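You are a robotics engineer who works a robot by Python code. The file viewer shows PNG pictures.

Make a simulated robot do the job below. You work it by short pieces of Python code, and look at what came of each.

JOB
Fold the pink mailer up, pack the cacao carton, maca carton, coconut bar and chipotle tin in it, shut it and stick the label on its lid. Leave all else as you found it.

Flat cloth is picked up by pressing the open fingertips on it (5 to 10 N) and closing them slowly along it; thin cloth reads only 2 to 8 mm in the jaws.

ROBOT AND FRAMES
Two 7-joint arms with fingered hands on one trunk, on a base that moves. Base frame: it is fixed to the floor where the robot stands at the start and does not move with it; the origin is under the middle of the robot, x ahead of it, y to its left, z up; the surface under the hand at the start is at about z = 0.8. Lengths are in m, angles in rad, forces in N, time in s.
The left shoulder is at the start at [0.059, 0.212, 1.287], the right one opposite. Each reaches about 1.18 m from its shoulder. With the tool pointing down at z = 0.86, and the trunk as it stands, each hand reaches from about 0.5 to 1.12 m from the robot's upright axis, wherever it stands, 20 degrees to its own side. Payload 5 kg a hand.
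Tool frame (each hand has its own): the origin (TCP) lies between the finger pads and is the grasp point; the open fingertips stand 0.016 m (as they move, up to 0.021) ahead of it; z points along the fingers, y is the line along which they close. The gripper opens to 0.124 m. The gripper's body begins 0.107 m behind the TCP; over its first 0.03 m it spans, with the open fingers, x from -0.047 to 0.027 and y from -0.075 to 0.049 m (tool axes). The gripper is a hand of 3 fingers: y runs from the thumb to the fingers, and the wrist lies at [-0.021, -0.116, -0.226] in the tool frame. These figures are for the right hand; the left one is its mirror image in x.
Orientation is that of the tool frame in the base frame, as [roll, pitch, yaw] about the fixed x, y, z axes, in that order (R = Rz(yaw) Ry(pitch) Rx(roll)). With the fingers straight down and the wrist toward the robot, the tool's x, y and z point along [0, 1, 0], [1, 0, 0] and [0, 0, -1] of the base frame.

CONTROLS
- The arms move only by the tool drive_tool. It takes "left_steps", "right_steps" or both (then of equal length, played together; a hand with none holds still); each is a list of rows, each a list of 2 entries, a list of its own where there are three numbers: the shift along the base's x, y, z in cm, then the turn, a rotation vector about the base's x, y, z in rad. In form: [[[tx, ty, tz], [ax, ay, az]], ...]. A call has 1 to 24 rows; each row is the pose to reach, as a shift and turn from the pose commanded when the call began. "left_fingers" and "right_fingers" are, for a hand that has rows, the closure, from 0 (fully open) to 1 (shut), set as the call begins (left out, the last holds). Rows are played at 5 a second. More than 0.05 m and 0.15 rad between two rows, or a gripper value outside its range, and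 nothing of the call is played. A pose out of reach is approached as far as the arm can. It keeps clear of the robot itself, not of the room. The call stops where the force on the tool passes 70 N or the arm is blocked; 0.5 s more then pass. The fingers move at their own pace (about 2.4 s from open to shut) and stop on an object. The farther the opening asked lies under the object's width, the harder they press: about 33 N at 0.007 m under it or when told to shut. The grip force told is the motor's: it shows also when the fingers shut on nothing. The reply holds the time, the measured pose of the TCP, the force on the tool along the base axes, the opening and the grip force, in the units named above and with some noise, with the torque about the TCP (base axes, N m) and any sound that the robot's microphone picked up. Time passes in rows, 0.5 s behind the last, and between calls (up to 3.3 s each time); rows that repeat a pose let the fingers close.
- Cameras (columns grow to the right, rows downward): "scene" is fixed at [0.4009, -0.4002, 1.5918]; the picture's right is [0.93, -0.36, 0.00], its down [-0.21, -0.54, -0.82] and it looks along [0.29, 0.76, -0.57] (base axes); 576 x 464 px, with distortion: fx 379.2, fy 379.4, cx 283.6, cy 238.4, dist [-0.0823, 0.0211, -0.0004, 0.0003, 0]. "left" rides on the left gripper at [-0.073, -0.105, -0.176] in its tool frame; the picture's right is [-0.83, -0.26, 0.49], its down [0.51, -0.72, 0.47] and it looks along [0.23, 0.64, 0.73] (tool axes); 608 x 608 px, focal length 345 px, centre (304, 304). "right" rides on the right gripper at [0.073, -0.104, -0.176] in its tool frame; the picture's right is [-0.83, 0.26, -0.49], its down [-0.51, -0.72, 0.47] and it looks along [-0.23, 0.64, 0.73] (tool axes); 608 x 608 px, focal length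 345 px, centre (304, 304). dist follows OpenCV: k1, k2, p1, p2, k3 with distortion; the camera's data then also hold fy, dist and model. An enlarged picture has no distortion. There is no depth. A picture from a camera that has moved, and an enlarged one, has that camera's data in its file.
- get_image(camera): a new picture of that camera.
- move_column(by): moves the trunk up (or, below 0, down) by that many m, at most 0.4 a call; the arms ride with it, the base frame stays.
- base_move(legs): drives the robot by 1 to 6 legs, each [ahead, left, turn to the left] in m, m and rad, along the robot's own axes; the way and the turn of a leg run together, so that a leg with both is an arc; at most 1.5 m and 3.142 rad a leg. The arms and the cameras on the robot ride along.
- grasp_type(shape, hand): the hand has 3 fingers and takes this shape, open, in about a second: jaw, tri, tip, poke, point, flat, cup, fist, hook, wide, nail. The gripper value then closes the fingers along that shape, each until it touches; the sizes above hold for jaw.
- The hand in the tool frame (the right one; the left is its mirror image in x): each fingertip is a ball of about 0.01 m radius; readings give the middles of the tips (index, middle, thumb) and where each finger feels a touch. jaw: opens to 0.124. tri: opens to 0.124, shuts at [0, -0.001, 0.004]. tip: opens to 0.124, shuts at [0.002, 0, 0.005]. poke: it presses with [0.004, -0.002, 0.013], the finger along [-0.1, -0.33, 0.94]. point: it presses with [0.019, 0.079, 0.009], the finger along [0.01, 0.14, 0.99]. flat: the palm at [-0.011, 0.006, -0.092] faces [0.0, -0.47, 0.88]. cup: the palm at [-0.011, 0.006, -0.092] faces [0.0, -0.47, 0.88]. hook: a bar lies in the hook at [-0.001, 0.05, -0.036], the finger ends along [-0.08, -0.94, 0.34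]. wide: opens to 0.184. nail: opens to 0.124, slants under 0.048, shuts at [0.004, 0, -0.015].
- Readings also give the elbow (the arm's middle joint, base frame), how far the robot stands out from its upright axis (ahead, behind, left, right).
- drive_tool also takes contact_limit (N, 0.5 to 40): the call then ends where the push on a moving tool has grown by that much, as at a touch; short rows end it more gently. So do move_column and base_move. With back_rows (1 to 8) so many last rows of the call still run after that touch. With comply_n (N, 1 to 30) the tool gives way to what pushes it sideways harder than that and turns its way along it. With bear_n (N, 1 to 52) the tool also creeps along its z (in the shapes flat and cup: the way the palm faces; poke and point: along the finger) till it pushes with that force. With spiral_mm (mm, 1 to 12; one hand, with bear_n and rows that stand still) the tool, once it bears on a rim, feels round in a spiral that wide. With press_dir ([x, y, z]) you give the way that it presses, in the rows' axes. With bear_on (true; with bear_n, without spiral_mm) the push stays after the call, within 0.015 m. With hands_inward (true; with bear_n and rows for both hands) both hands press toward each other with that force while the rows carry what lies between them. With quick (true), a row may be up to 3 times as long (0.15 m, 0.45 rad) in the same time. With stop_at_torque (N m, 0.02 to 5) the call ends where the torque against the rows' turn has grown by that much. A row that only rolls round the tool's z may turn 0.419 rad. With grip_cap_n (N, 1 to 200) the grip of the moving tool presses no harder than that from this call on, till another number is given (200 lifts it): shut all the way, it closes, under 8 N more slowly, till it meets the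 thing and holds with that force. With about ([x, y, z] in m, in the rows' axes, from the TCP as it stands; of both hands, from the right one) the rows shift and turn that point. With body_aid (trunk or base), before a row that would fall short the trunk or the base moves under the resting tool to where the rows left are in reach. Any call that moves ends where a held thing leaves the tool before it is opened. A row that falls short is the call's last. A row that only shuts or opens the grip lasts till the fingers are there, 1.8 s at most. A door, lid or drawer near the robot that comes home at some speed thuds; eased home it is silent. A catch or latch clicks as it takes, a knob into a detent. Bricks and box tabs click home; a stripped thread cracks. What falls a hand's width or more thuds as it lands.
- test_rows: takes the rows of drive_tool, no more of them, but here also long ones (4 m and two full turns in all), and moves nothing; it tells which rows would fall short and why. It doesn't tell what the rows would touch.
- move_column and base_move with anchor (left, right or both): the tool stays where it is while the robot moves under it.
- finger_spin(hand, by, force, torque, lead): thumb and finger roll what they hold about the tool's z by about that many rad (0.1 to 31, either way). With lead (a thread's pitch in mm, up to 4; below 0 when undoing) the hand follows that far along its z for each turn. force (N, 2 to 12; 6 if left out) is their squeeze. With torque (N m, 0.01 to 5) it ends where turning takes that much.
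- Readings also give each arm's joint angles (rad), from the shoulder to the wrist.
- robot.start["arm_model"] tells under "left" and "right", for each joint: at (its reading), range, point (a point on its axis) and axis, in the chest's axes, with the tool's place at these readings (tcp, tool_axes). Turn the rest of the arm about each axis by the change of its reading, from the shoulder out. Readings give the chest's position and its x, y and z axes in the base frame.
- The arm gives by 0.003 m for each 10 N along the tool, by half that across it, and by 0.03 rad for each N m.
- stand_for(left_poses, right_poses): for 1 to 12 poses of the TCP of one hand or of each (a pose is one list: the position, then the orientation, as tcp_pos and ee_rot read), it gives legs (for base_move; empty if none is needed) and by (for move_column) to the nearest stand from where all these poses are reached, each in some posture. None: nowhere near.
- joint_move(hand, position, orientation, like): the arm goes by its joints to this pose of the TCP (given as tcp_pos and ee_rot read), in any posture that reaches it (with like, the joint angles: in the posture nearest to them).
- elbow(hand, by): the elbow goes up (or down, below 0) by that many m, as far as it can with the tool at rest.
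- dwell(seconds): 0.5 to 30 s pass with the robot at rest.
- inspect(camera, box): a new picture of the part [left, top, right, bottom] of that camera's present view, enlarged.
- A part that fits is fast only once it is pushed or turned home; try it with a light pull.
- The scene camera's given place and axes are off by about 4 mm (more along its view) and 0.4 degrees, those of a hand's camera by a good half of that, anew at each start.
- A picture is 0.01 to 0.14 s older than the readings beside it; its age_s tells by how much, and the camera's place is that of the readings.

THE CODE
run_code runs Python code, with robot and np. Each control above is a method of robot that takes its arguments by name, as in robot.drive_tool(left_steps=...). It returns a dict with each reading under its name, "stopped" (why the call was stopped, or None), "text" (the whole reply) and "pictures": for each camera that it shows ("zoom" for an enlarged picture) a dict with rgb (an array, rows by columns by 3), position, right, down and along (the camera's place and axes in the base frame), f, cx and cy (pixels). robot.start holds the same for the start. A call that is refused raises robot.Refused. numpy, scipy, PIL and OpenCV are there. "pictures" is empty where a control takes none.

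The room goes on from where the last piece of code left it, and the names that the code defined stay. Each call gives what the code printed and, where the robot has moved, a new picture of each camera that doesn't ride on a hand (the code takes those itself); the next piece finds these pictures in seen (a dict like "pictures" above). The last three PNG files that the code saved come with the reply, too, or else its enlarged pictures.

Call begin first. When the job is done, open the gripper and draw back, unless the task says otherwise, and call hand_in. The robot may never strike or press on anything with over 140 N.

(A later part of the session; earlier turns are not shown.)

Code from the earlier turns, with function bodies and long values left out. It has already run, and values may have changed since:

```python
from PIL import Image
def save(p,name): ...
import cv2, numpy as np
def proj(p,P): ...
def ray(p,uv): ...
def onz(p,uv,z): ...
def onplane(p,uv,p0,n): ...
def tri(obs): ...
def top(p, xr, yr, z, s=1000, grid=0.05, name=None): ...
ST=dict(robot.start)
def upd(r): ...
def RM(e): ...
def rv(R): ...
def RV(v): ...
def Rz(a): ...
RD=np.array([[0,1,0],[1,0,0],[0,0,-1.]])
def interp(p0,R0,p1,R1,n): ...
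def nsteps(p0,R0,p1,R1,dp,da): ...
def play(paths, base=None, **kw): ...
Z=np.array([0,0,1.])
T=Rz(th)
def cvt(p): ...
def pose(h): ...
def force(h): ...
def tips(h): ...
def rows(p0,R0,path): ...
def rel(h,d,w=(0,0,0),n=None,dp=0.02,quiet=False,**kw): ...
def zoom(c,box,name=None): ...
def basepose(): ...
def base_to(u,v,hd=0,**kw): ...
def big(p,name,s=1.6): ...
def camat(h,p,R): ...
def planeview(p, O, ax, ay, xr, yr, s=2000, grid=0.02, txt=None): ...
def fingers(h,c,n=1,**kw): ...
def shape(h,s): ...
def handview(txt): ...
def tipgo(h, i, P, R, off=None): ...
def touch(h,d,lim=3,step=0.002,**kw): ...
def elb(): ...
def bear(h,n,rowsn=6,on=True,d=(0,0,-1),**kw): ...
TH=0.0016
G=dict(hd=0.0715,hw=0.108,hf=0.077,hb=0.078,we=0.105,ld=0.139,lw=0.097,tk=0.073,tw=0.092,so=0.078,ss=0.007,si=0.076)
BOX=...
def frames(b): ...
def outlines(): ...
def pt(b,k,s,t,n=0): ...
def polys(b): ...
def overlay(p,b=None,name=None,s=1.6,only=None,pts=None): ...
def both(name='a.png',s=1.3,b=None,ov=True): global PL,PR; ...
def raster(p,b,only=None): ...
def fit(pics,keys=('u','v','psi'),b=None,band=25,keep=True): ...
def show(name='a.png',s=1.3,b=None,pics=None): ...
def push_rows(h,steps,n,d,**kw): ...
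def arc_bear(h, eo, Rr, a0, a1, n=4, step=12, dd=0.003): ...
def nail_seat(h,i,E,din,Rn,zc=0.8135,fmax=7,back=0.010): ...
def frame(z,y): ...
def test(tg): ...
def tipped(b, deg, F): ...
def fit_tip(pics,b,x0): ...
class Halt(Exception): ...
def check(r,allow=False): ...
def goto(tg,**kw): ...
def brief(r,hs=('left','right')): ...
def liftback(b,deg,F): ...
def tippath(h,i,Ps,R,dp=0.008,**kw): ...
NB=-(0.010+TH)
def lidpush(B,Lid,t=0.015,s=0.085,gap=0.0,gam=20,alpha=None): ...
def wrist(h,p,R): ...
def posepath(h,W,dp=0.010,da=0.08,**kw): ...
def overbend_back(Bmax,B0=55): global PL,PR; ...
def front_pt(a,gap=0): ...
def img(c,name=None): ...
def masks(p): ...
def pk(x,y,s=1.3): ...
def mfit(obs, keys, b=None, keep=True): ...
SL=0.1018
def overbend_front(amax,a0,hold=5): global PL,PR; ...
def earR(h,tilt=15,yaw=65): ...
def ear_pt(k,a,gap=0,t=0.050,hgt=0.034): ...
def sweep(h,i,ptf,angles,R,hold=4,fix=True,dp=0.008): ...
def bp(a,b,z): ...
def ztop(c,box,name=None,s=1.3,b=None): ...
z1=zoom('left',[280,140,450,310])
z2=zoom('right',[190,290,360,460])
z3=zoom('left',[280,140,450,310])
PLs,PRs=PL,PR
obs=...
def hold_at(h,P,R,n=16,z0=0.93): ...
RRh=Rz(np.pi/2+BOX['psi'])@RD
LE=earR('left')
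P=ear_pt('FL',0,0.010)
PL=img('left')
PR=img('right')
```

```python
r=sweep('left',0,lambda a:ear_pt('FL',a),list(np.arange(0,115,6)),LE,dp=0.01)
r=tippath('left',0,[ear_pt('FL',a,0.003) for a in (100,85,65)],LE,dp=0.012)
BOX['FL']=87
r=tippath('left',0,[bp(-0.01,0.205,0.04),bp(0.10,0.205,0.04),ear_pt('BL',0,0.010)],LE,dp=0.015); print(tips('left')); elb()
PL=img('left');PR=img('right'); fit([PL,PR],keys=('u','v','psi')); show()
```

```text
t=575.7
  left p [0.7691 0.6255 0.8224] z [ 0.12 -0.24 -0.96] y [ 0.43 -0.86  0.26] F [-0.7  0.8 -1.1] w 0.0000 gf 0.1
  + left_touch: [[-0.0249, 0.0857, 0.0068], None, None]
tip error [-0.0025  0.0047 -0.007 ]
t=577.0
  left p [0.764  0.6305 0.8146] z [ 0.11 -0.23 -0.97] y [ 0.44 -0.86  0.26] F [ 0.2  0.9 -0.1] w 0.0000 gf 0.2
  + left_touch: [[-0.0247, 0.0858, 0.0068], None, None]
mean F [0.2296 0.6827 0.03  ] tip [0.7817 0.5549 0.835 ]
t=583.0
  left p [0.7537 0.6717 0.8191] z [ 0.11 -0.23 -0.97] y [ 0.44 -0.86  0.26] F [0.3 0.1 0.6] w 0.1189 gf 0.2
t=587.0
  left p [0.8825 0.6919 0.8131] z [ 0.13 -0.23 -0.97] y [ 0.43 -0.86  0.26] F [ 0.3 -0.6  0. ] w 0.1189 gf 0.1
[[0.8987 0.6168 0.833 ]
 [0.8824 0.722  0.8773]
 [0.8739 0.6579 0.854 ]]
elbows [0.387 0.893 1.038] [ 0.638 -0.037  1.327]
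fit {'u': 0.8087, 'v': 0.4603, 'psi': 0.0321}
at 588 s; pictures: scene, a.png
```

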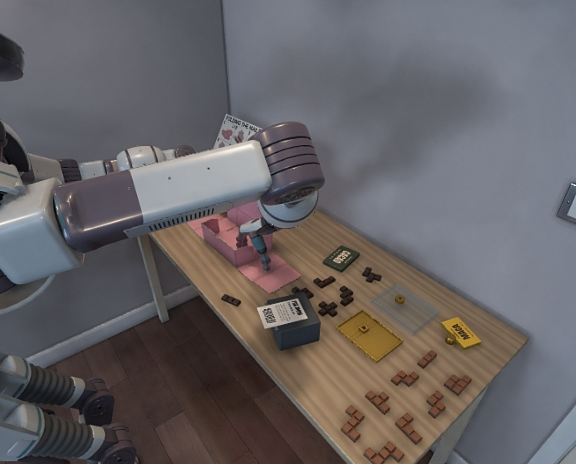

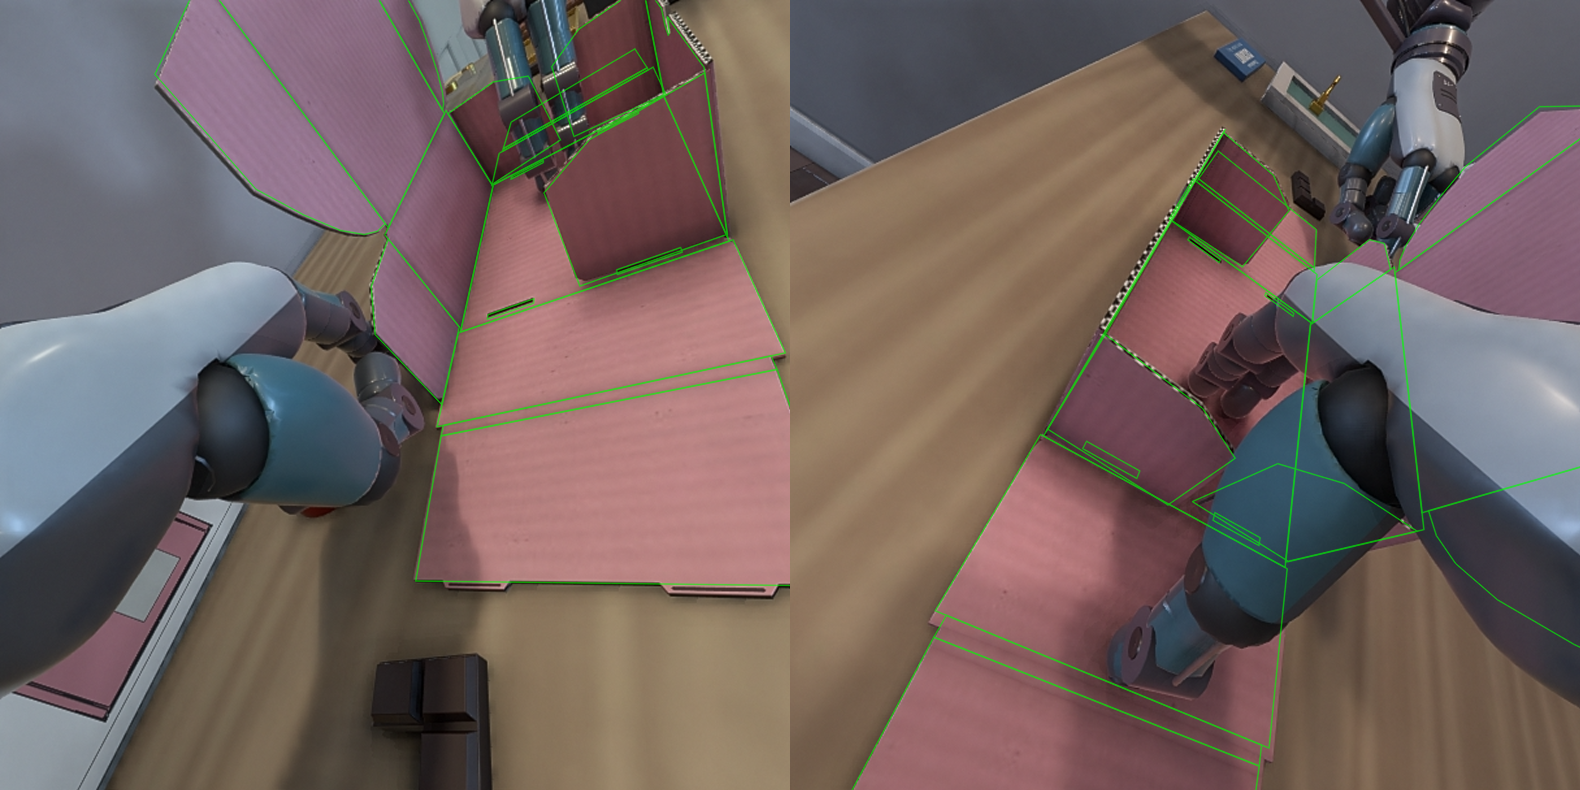

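```python
angs=list(np.arange(0,115,6)); Rs=[earR('left',tilt=np.interp(a,[0,114],[15,20]),yaw=np.interp(a,[20,114],[65,50])) for a in angs]
r=sweep('left',0,lambda a:ear_pt('BL',a),angs,Rs,dp=0.01)
r=tippath('left',0,[ear_pt('BL',a,0.003) for a in (100,85,65)]+[bp(0.0,0.19,0.07)],Rs[-1],dp=0.012)
BOX['BL']=88
r=goto({'left':([0.72,0.69,0.90],Rz(-0.3)@RD)})
PL=img('left');PR=img('right'); fit([PL,PR],keys=('u','v','psi')); show()
```

```text
t=594.3
  left p [0.7966 0.6219 0.8133] z [ 0.23 -0.26 -0.94] y [ 0.63 -0.7   0.34] F [ 0.2  1.  -0.1] w 0.0000 gf 0.1
  + left_touch: [[-0.0264, 0.0858, 0.0076], None, None]
tip error [-0.0019  0.0019  0.001 ]
t=595.2
  left p [0.7961 0.6247 0.8157] z [ 0.22 -0.26 -0.94] y [ 0.63 -0.7   0.34] F [0.5 0.8 0.4] w 0.1194 gf 0.0
  + left_touch: [[-0.0242, 0.0839, 0.0076], None, None]
mean F [-0.1792  0.7136 -0.05  ] tip [0.831  0.5583 0.8417]
t=602.4
  left p [0.7678 0.7164 0.8455] z [ 0.23 -0.25 -0.94] y [ 0.63 -0.7   0.34] F [-0.   0.2  0.6] w 0.1194 gf 0.1
t=604.2
  left p [0.7191 0.6906 0.901 ] z [ 0. -0. -1.] y [ 0.95 -0.3   0.  ] F [ 0.8  0.4 -0.4] w 0.1194 gf 0.1
fit {'u': 0.8078, 'v': 0.4588, 'psi': 0.033}
at 605 s; pictures: scene, a.png
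```

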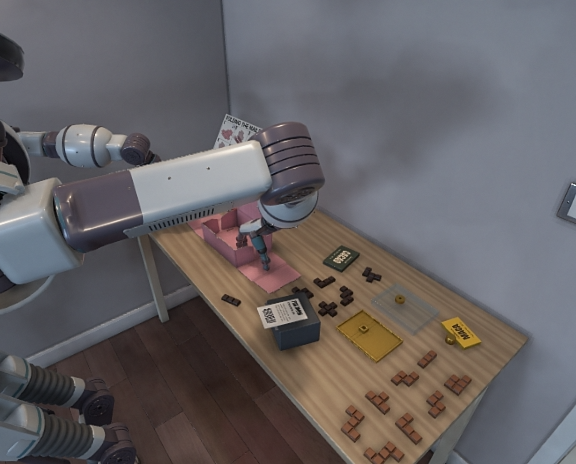

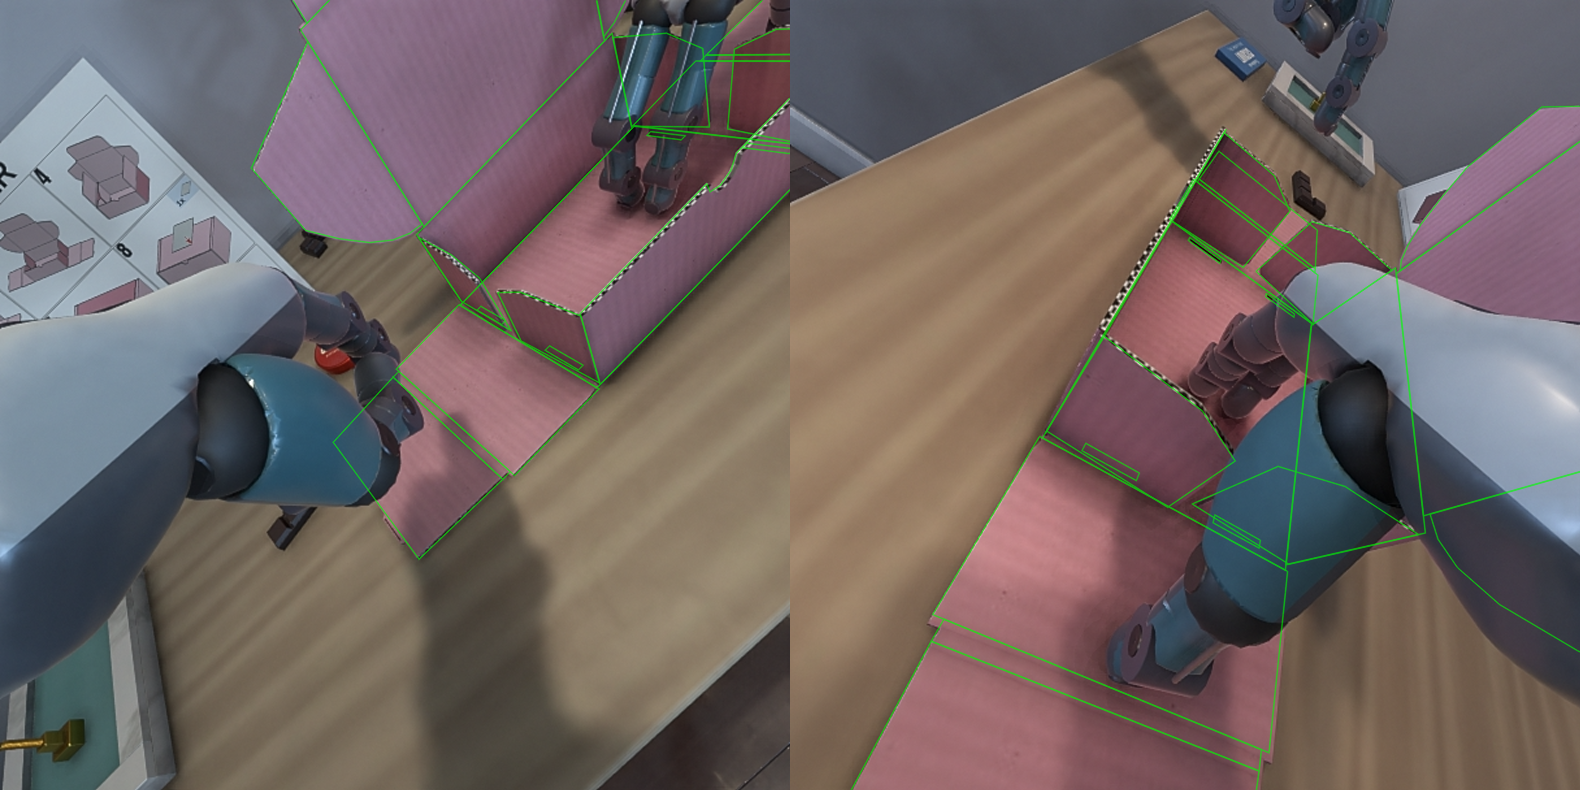

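```python
r=bear('right',22)
psi=BOX['psi']
RLs=Rz(psi-np.pi/2)@RV([0,-0.13,0])@RD
r=goto({'left':([0.79,0.70,0.90],RLs)}); shape('left','nail'); fingers('left',0.53,5); print(ST['left_fingertips']); elb()
eo=Rz(psi)@np.array([0,1.,0])
E=pt(BOX,'SL2',G['si'],0.0); print(E)
ok=nail_seat('left',2,E,-eo,RLs,fmax=6,back=0.012)
PL=img('left');PR=img('right'); show()
```

```text
t=608.5
  right p [0.8101 0.3566 0.815 ] z [ 0.01  0.02 -1.  ] y [-0.03  1.    0.02] F [-0.6 -0.3 19.9] w 0.1082 gf 0.1
  + right_mean force: [-0.38, -1.25, 20.78]
  + right_touch: [None, [-0.0097, 0.0748, 0.015], [0.0058, -0.0773, 0.0117]]
t=612.1
  left p [0.7904 0.7005 0.8963] z [ 0.01 -0.13 -0.99] y [ 0.04 -0.99  0.13] F [ 0.6  0.7 -0.3] w 0.1194 gf 0.1
[[-0.0008, 0.0392, -0.0071], [0.0137, -0.0048, -0.0571], [-0.0015, -0.04, -0.008]]
elbows [0.373 0.926 1.082] [ 0.637 -0.034  1.333]
[0.7989 0.7276 0.8021]
table [0.7991 0.7392 0.813 ] None
[0.7982 0.737  0.8129] [-0.1 -0.1  0. ] None
[0.7975 0.7336 0.8139] [ 0.1 -0.4  0.5] [None, None, [0.0027, -0.0374, 0.005]]
[0.7987 0.7316 0.8119] [1.2 0.4 0.6] [None, None, [0.0029, -0.037, 0.0042]]
[0.7992 0.7321 0.8131] [-1.   2.1  2.5] [None, None, [0.0027, -0.0384, 0.0061]]
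[0.7978 0.7325 0.812 ] [-0.1 10.2  1.6] [None, None, [0.0041, -0.0374, 0.0048]]
at 627 s; pictures: scene, a.png
```

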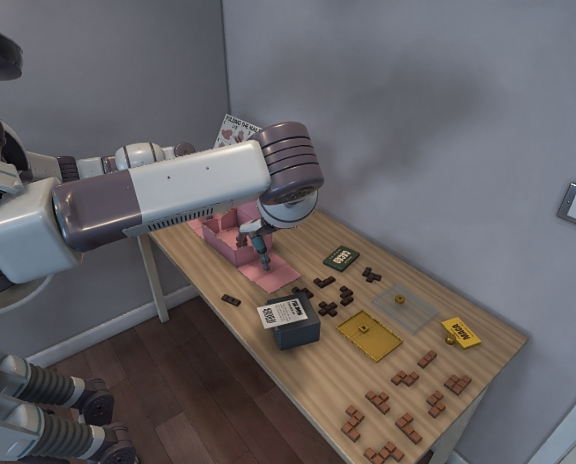

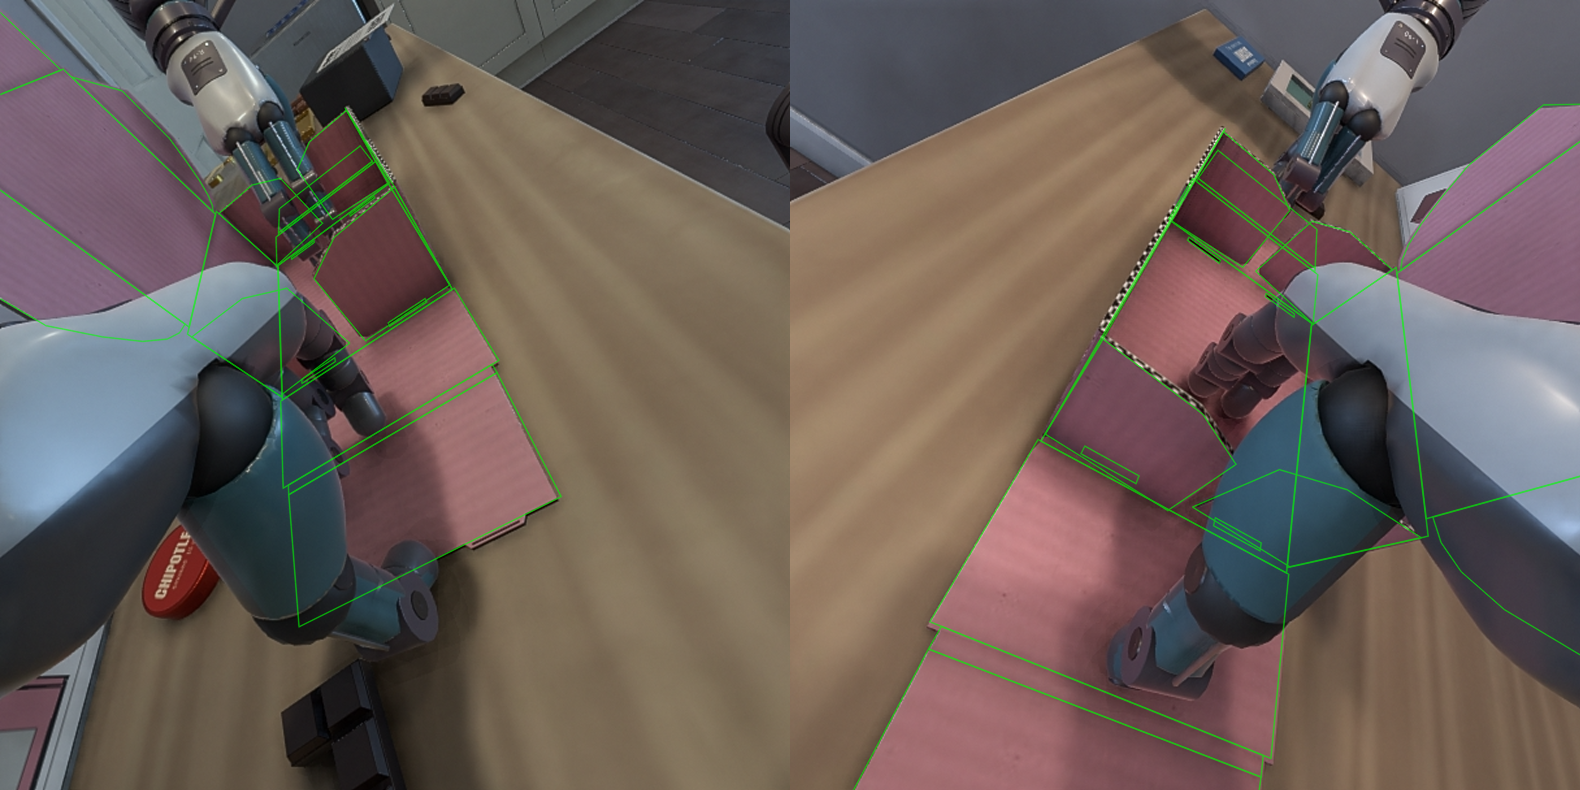

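```python
r=arc_bear('left',eo,0.080,0,60,n=7,step=10,dd=0.0025)
r=upd(robot.dwell(seconds=2))
PL=img('left');PR=img('right'); show(b=dict(BOX,SL1=28,SL2=32))
```

```text
10 [[0.8004, 0.6526, 0.8356], [0.7978, 0.7308, 0.8269]] [-0.3  6.3  0.6] [None, None, [0.0043, -0.0382, 0.0055]] None
20 [[0.8006, 0.6495, 0.8491], [0.798, 0.7276, 0.8404]] [0.5 6.3 1.5] [None, None, [0.0035, -0.0368, 0.0051]] None
30 [[0.8025, 0.6439, 0.8616], [0.7998, 0.7221, 0.853]] [1.3 8.8 3.2] [None, None, [0.0039, -0.0371, 0.006]] None
40 [[0.8014, 0.6356, 0.8736], [0.7988, 0.7138, 0.865]] [0.7 5.6 2.1] [None, None, [0.0031, -0.0374, 0.0051]] None
50 [[0.8009, 0.6246, 0.8845], [0.7978, 0.7022, 0.8759]] [0.1 6.8 4.7] [None, None, [0.0041, -0.0373, 0.0052]] None
60 [[0.8011, 0.6129, 0.8917], [0.799, 0.692, 0.8836]] [0.2 5.2 5.5] [None, None, [0.0036, -0.0368, 0.0049]] None
at 642 s; pictures: scene, a.png
```

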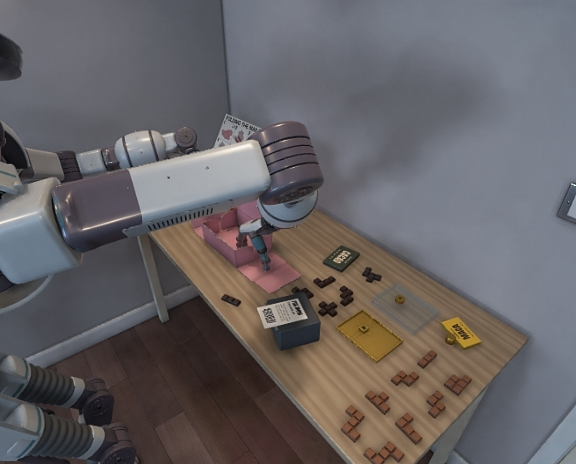

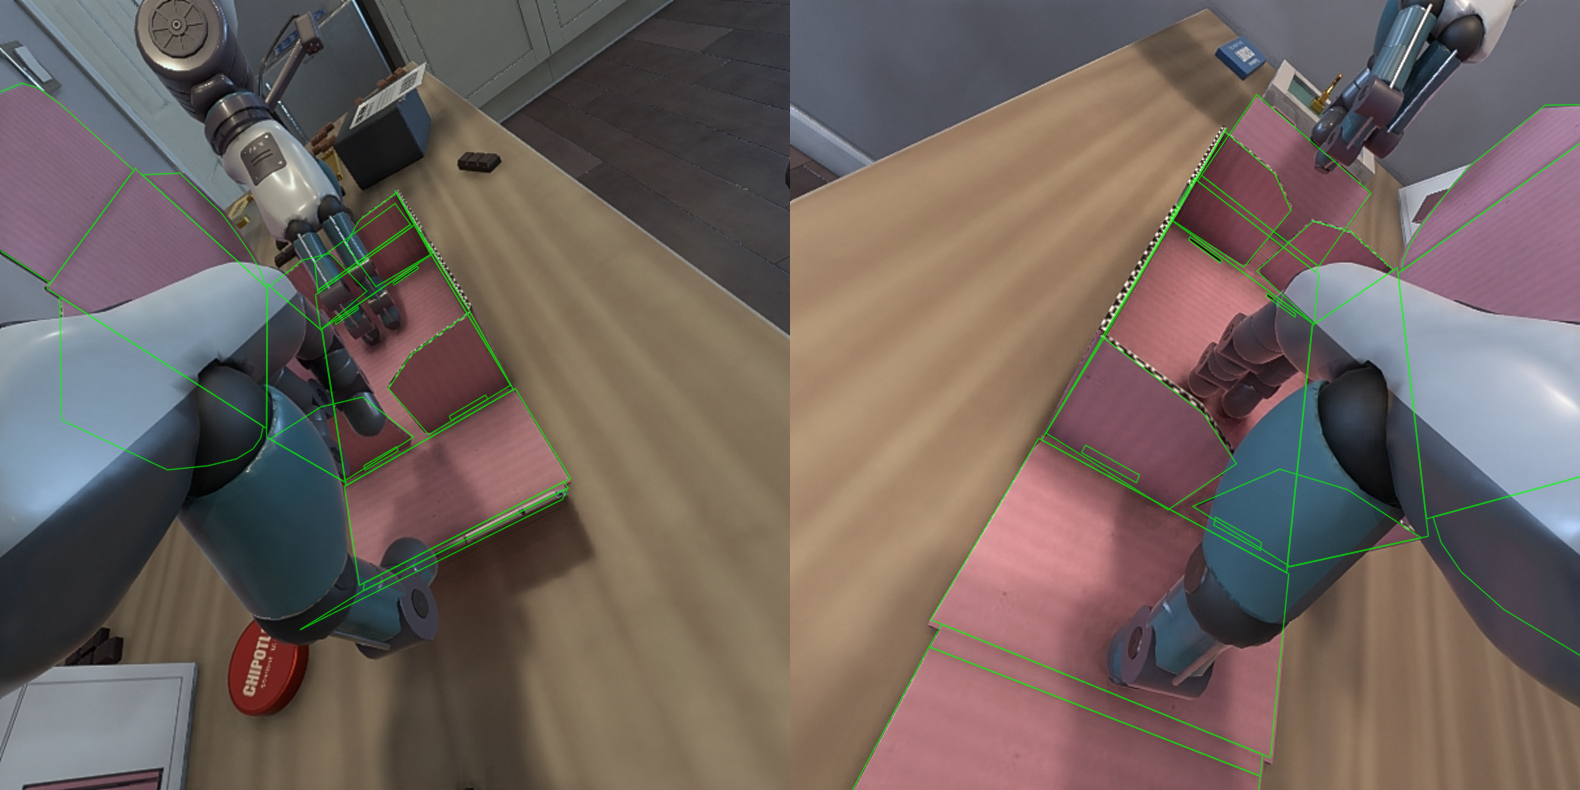

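```python
r=rel('left',eo*0.022+Z*0.016,n=5)
r=rel('left',eo*0.015+Z*0.0,n=2)
BOX.update(SL1=12,SL2=14)
PL=img('left');PR=img('right'); fit([PL,PR],keys=('u','v','psi','SL2')); show(); elb()
```

```text
t=645.7
  left p [0.7993 0.6702 0.8963] z [-0.   -0.13 -0.99] y [ 0.03 -0.99  0.13] F [ 0.  -0.5 -0.7] w 0.0581 gf 0.1
t=646.6
  left p [0.7997 0.686  0.8967] z [-0.   -0.13 -0.99] y [ 0.03 -0.99  0.13] F [ 0.3 -0.2  0. ] w 0.0581 gf 0.0
fit {'u': 0.8085, 'v': 0.4583, 'psi': 0.0353, 'SL2': 19.8195}
elbows [0.384 0.911 1.078] [ 0.639 -0.035  1.328]
at 647 s; pictures: scene, a.png
```

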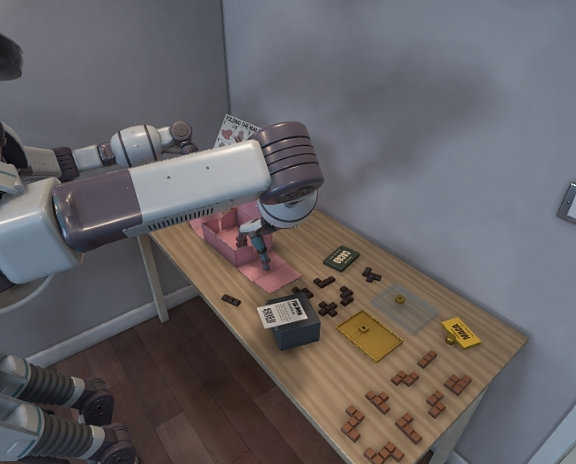

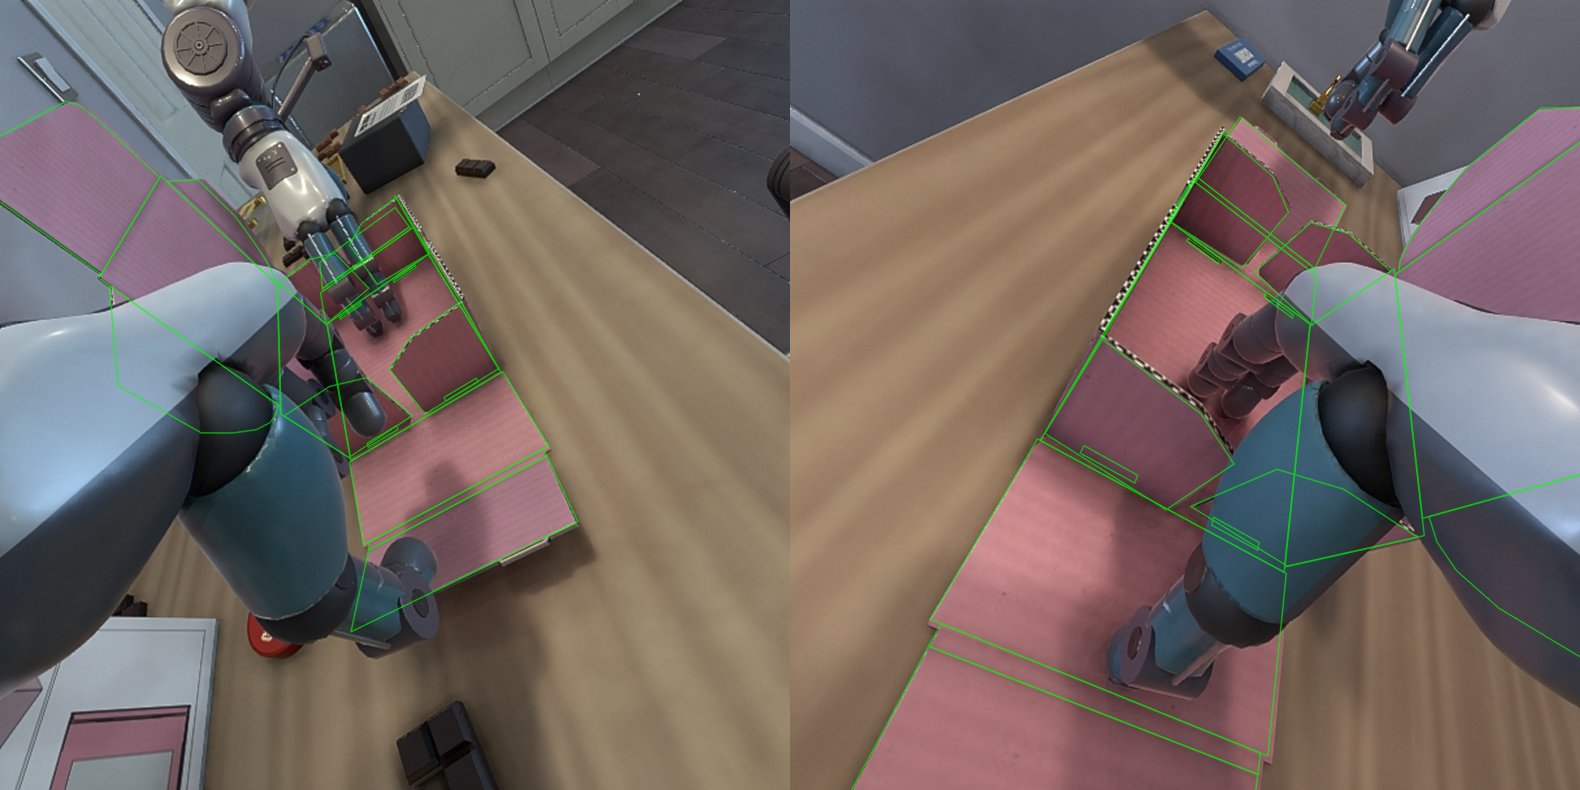

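```python
fingers('left',0.56,3)
RLs=Rz(BOX['psi']-np.pi/2)@RV([0,-0.33,0])@RD
def side_pt(S,o,rl,s=0.057,gap=0,a=-0.005): return pt(dict(BOX,**{'S'+S:o,'S'+S+'1':rl/2,'S'+S+'2':rl/2}),'S'+S+'2',s,a,NB-gap)
P0=side_pt('L',0,32); print(P0)
r=tippath('left',2,[P0+[0,0.036,0.05],P0+[0,0.036,-0.002],P0+[0,0,-0.002]],RLs,dp=0.01); print(tips('left'))
PL=img('left');PR=img('right'); show('c.png')
r=tippath('left',2,[side_pt('L',o,np.interp(o,[0,20],[32,46])) for o in np.arange(4,61,4)],RLs,dp=0.012)
PL=img('left');PR=img('right'); show(b=dict(BOX,SL=60,SL1=23,SL2=23))
```

```text
[0.7948 0.7052 0.8244]
t=653.7
  left p [0.7983 0.6694 0.8215] z [ 0.01 -0.32 -0.95] y [ 0.04 -0.95  0.32] F [0.5 0.3 0.1] w 0.0545 gf 0.0
[[0.798  0.6374 0.8418]
 [0.8106 0.6912 0.8742]
 [0.7945 0.7082 0.8205]]
t=660.0
  left p [0.8018 0.5636 0.9374] z [ 0.01 -0.33 -0.95] y [ 0.03 -0.95  0.33] F [-0.7  0.4  0.5] w 0.0544 gf 0.1
  + left_touch: [None, None, [0.0026, -0.0336, 0.0015]]
at 661 s; pictures: scene, c.png, a.png
```

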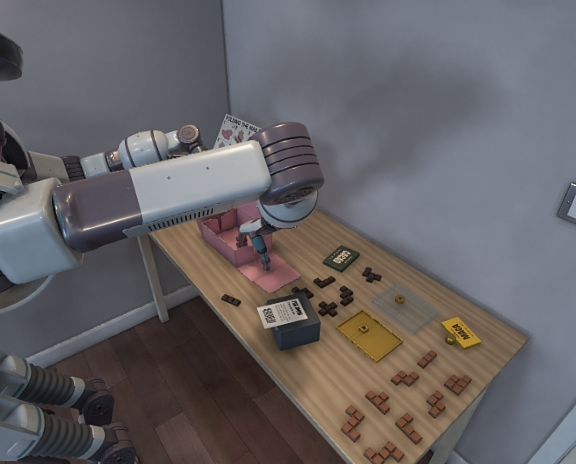

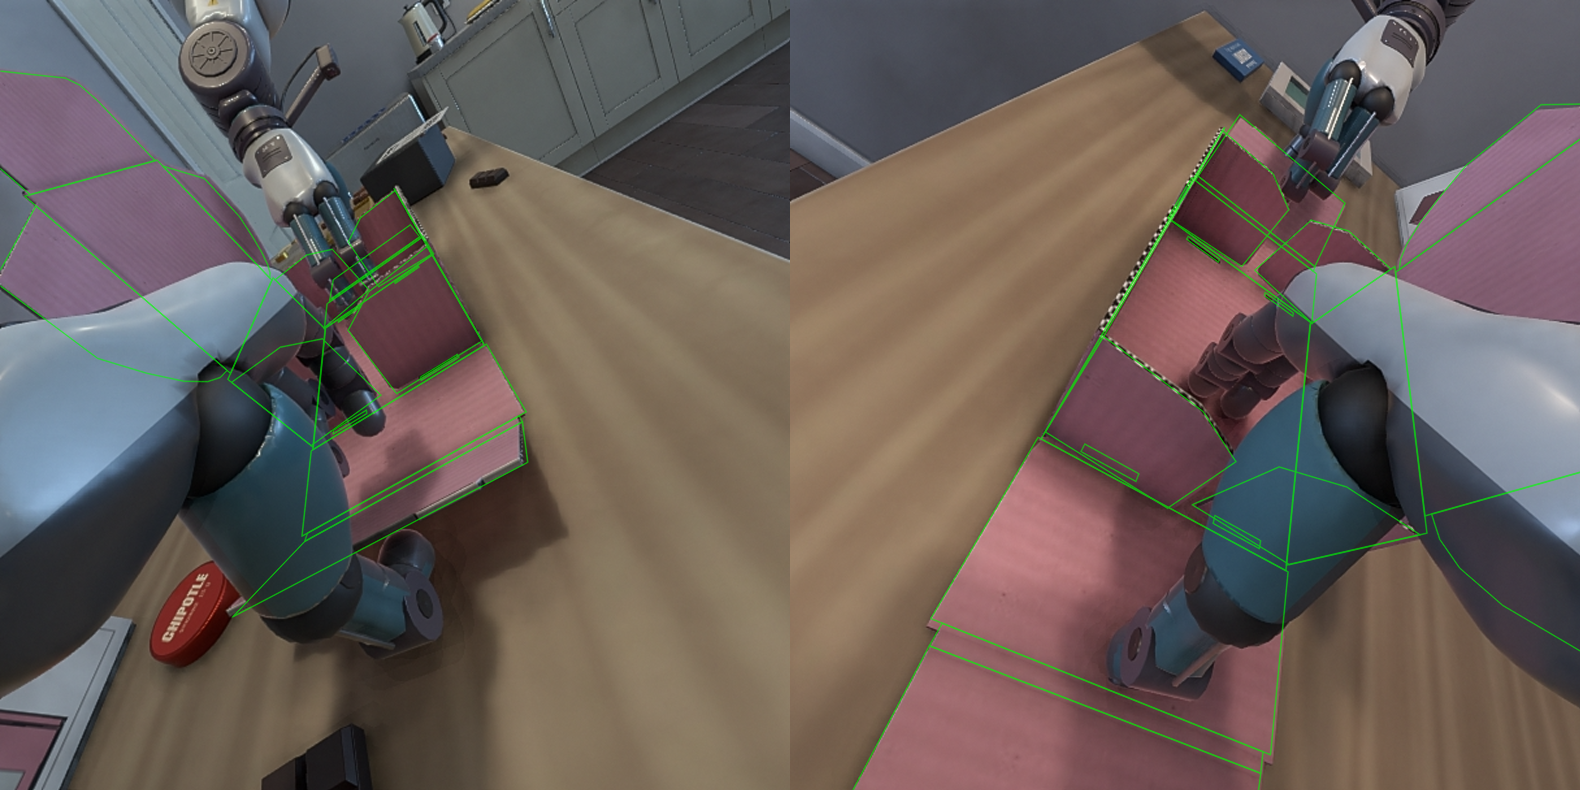

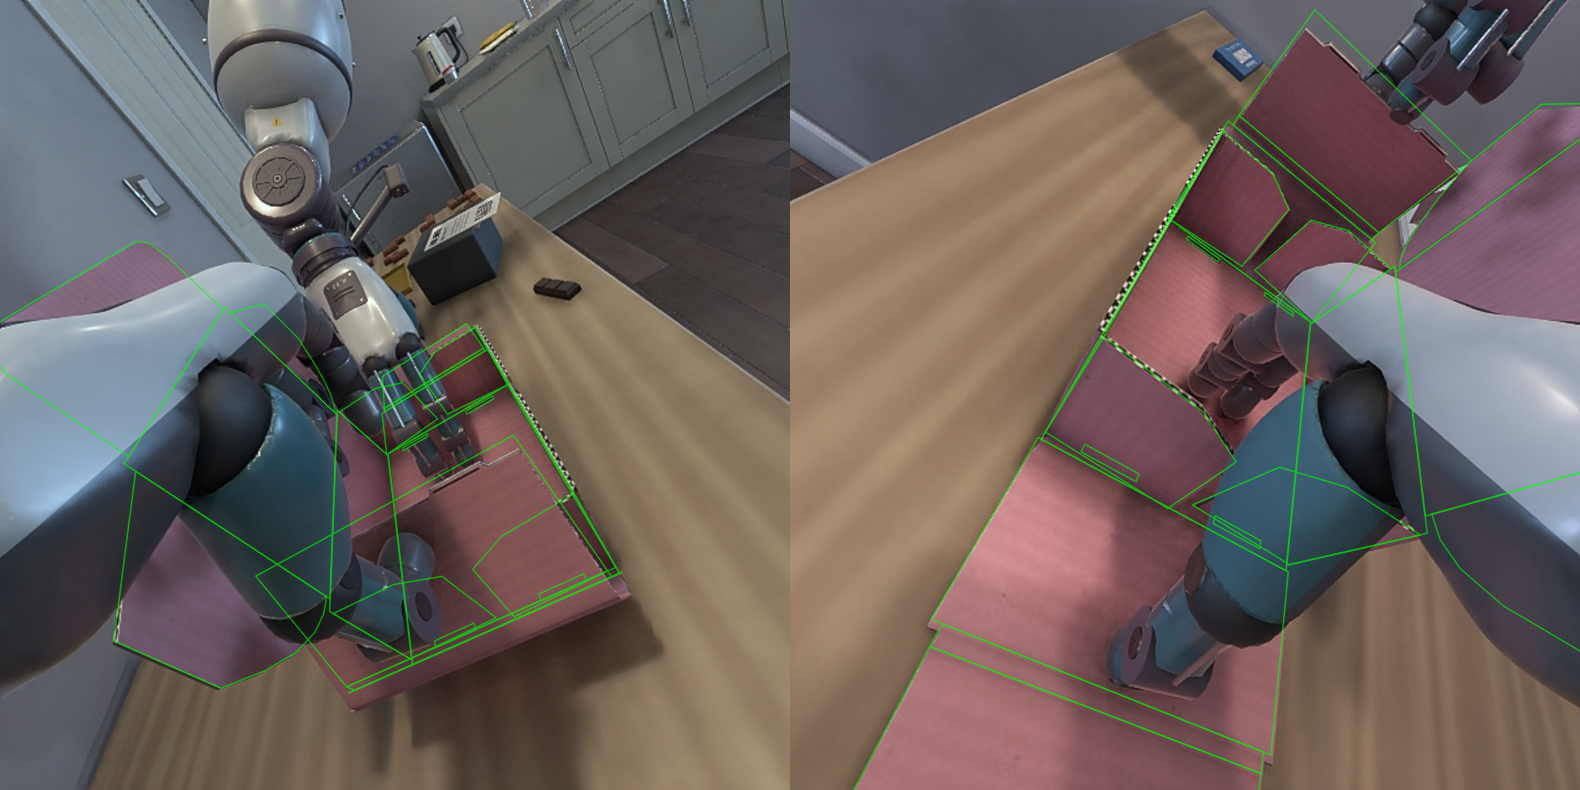

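```python
os_=list(np.arange(56,91,4))+[92]
Rs=[Rz(BOX['psi']-np.pi/2)@RV([0,-np.interp(o,[56,85],[0.33,0.55]),0])@RD for o in os_]
r=tippath('left',2,[side_pt('L',o,58,s=0.060) for o in os_],Rs,dp=0.010); print(tips('left')); elb()
r=upd(robot.dwell(seconds=3)); print(T.T@np.array(r['left_mean force']))
PL=img('left');PR=img('right'); show(b=dict(BOX,SL=90,SL1=30,SL2=31))
```

```text
t=665.2
  left p [0.8044 0.4774 0.9367] z [ 0.02 -0.52 -0.85] y [ 0.03 -0.85  0.52] F [ 0.8 -0.4  1.6] w 0.0544 gf 0.0
  + left_touch: [None, None, [0.0028, -0.0326, 0.0018]]
[[0.8038 0.4507 0.9637]
 [0.8162 0.5104 0.9833]
 [0.8007 0.5155 0.9262]]
elbows [0.406 0.845 0.998] [ 0.637 -0.034  1.327]
[-0.1479  0.4739  0.91  ]
at 669 s; pictures: scene, a.png
```

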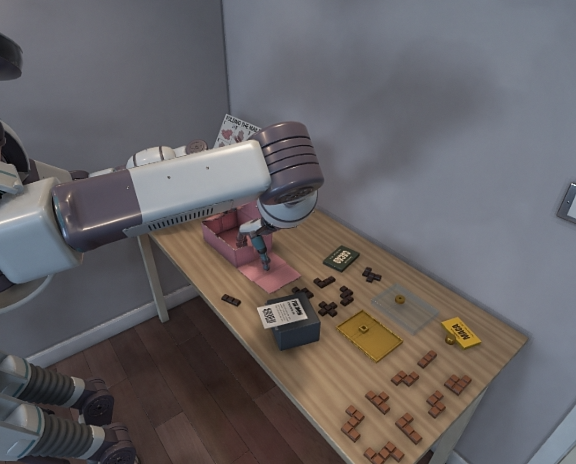

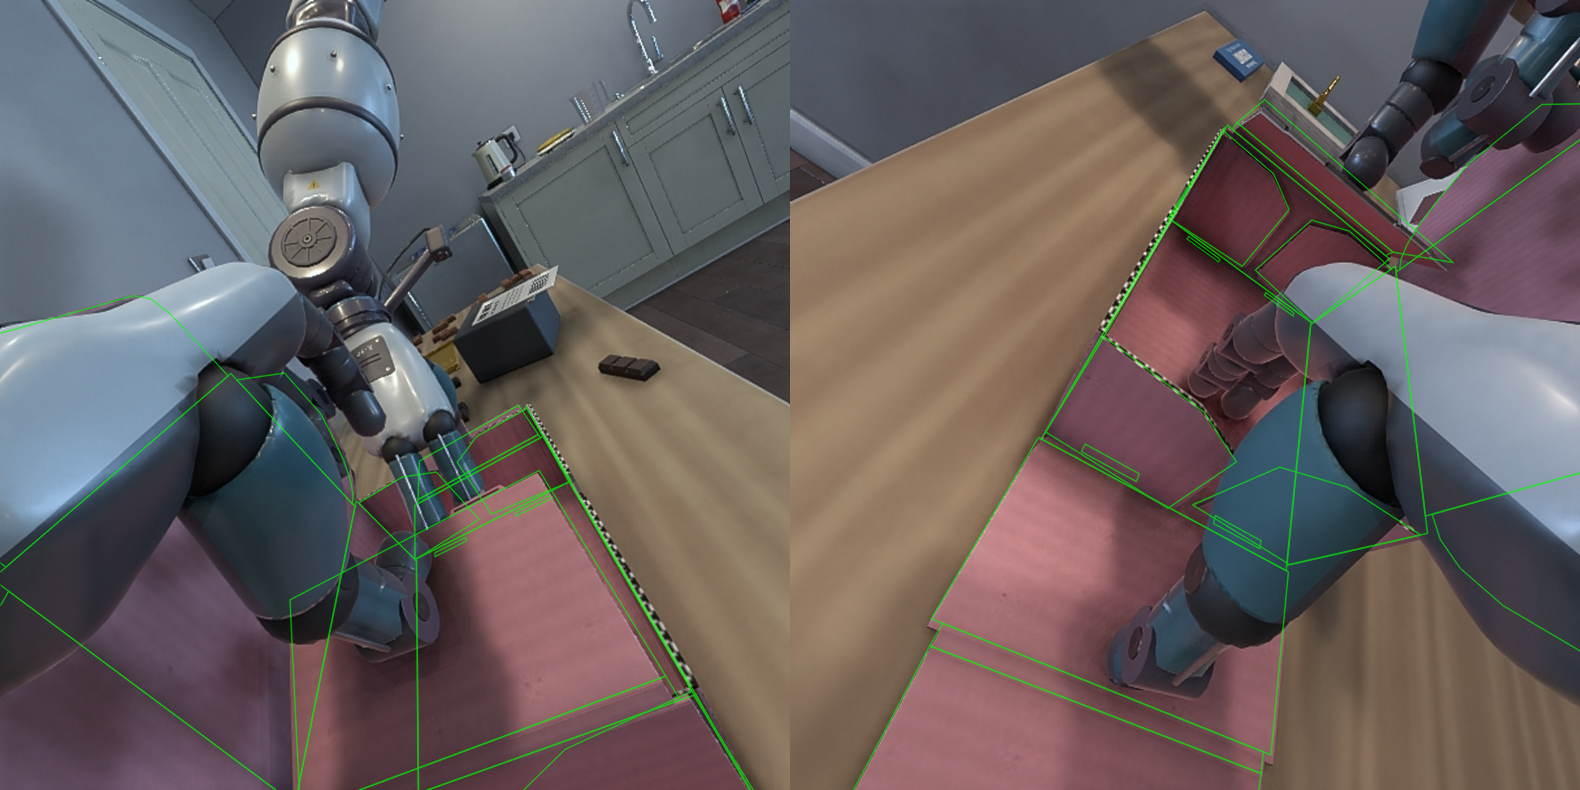

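```python
r=tippath('left',2,[side_pt('L',o,rl,s=0.060,gap=0.004) for o,rl in ((85,52),(76,44),(66,36),(56,30))],Rs[-1],dp=0.012)
r=rel('left',[0,0.02,0.06],quiet=True)
r=rel('right',[0,0,0.02],quiet=True)
RRh=Rz(np.pi/2+BOX['psi'])@RD
hold_at('right',bp(-0.003,-0.133,0),RRh,n=14,z0=0.84)
RLh=Rz(-np.pi/2+BOX['psi'])@RD
r=goto({'left':([0.80,0.70,1.0],RLh)}); shape('left','jaw'); fingers('left',0,3); elb()
BOX.update(SL=66,SL1=18,SL2=18)
PL=img('left');PR=img('right'); show()
```

```text
t=673.9
  left p [0.8016 0.5924 0.9423] z [ 0.01 -0.53 -0.85] y [ 0.03 -0.85  0.53] F [ 0.  -0.2 -1.5] w 0.0544 gf 0.0
t=681.8
  right p [0.8112 0.3244 0.8167] z [ 0.    0.02 -1.  ] y [-0.04  1.    0.02] F [-2.  -2.5 13.5] w 0.1208 gf 0.1
  + right_mean force: [-0.36, -2.1, 10.84]
  + right_touch: [None, [-0.0125, 0.075, 0.016], [0.0002, -0.0738, 0.0123]]
[[0.7995 0.3952 0.8157]
 [0.8233 0.3972 0.8132]
 [0.8137 0.2514 0.8134]]
t=683.4
  left p [0.7995 0.7004 0.9993] z [-0.  0. -1.] y [ 0.04 -1.   -0.  ] F [-0.6 -0.  -0.1] w 0.0544 gf 0.0
elbows [0.402 0.919 1.117] [ 0.63  -0.057  1.329]
at 686 s; pictures: scene, a.png
```

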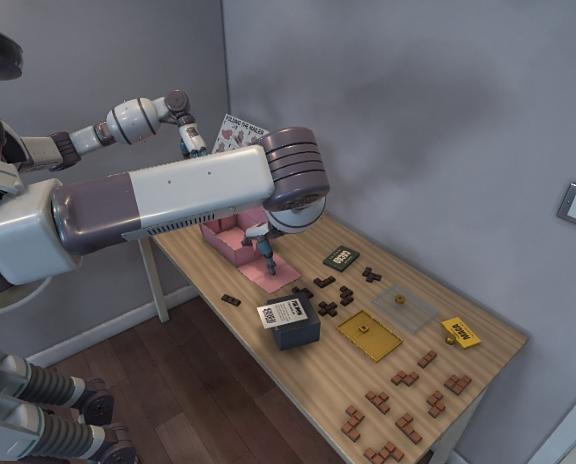

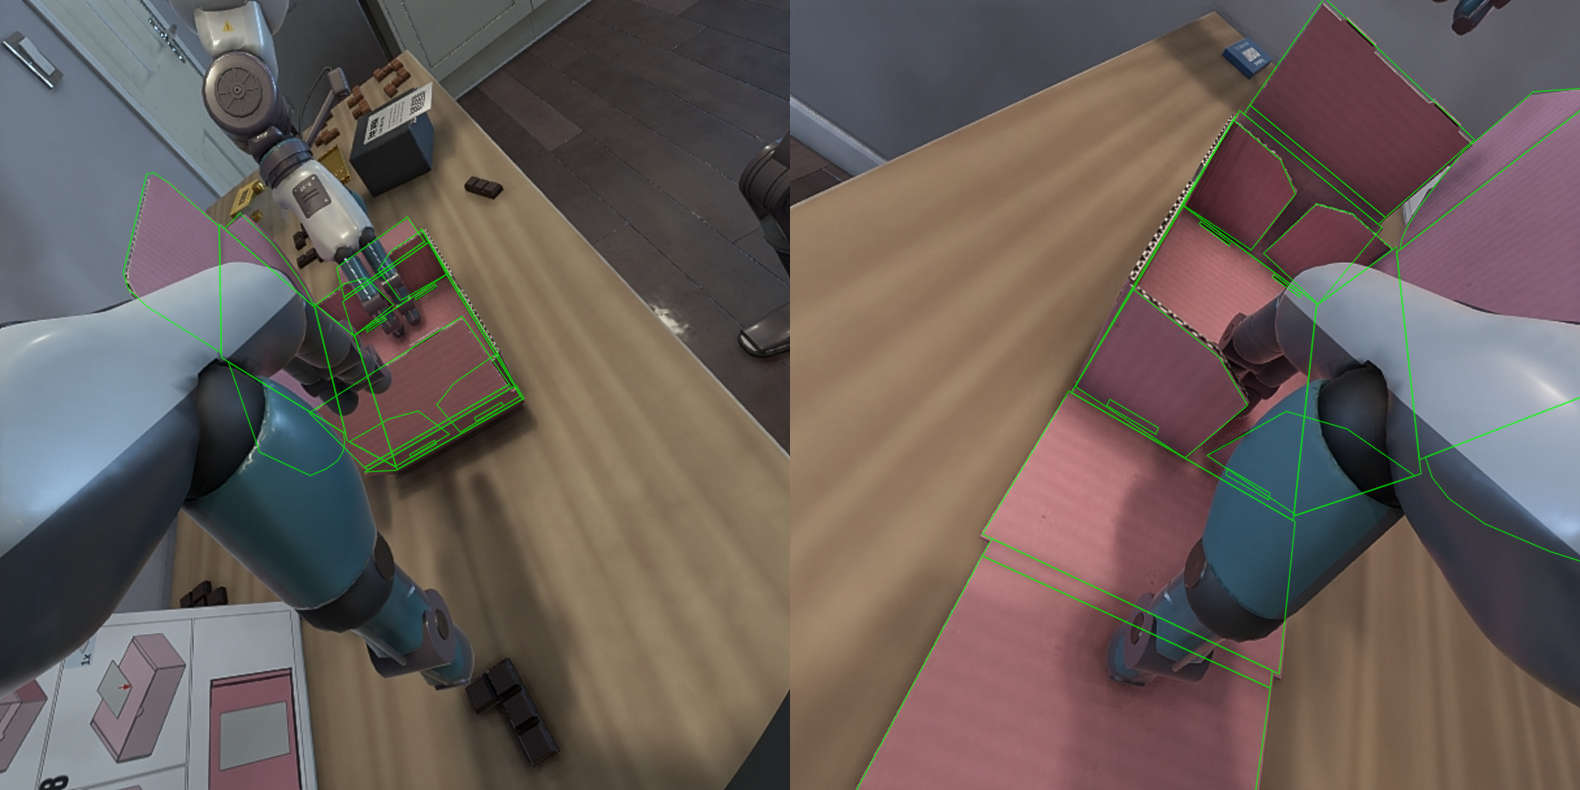

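```python
def jaw_tcp(P,R,c): return np.array(P)-R@np.array([0.003*(1 if R[1,1]<0 else -1),(0.124*(1-c)+0.02)/2,0.005])
S_=0.052
def rollpose(S,o,rl,c,R,gap=0,s=None,a=0.0): return jaw_tcp(side_pt(S,o,rl,s=s or S_,gap=gap,a=a),R,c),R
p,R=rollpose('L',66,36,0,RLh,gap=0.016)
r=goto({'left':(p+[0,0,0.05],R)},quiet=True); r=goto({'left':(p,R)},dp=0.012); print(tips('left'))
r=posepath('left',[rollpose('L',o,rl,0,RLh) for o,rl in ((66,38),(70,48),(76,56),(83,62),(90,66),(90,74),(90,82),(90,90))],dp=0.008); print(tips('left'))
PL=img('left');PR=img('right'); show('b.png',b=dict(BOX,SL=90,SL1=45,SL2=45))
for c,rl in ((0.12,92),(0.24,95),(0.36,100),(0.46,106)):
    r=posepath('left',[rollpose('L',90,rl,c,RLh)],dp=0.005,left_fingers=c,grip_cap_n=12); print(c,rl,tips('left')[[0,2]].round(4).tolist())
PL=img('left');PR=img('right'); show(b=dict(BOX,SL=90,SL1=53,SL2=53))
```

```text
t=690.5
  left p [0.7994 0.6866 0.9434] z [-0. -0. -1.] y [ 0.04 -1.    0.  ] F [ 0.2  0.3 -1.2] w 0.1165 gf 0.0
[[0.7933 0.615  0.9398]
 [0.8184 0.6162 0.9395]
 [0.7958 0.7587 0.9412]]
t=694.8
  left p [0.7984 0.5815 0.9008] z [-0. -0. -1.] y [ 0.04 -1.    0.  ] F [-0.6  1.   1.7] w 0.1149 gf 0.1
  + left_touch: [None, [0.012, 0.0763, 0.0163], None]
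[[0.7924 0.5099 0.8974]
 [0.8175 0.5098 0.8964]
 [0.7948 0.6536 0.8984]]
t=697.6
  left p [0.8025 0.573  0.9008] z [ 0.  0. -1.] y [ 0.03 -1.   -0.  ] F [ 0.3 -0.9  0.9] w 0.1119 gf 11.5
  + left_touch: [None, [0.0111, 0.0688, 0.0158], None]
0.12 92 [[0.7952, 0.5117, 0.895], [0.8003, 0.6306, 0.8958]]
t=698.6
  left p [0.8016 0.5656 0.8963] z [ 0.  0. -1.] y [ 0.04 -1.   -0.  ] F [ 1.1 -1.2  0.9] w 0.0978 gf 11.6
  + left_touch: [None, [0.0109, 0.0614, 0.0164], None]
0.24 95 [[0.7947, 0.5094, 0.8911], [0.8002, 0.6214, 0.8929]]
t=699.7
  left p [0.8032 0.5572 0.8929] z [ 0.  0. -1.] y [ 0.03 -1.   -0.  ] F [-0.6 -0.   2. ] w 0.0734 gf 0.0
  + left_touch: [[-0.0143, 0.048, 0.0163], [0.0104, 0.0477, 0.0162], None]
0.36 100 [[0.7965, 0.512, 0.8878], [0.8018, 0.6011, 0.8897]]
t=700.8
  left p [0.803  0.5512 0.8859] z [ 0.  0. -1.] y [ 0.03 -1.   -0.  ] F [ 0.7 -0.9  1.7] w 0.0675 gf 0.1
  + left_touch: [None, [0.0111, 0.038, 0.016], None]
0.46 106 [[0.7966, 0.5078, 0.8808], [0.8024, 0.5968, 0.8817]]
at 702 s; pictures: scene, b.png, a.png
```

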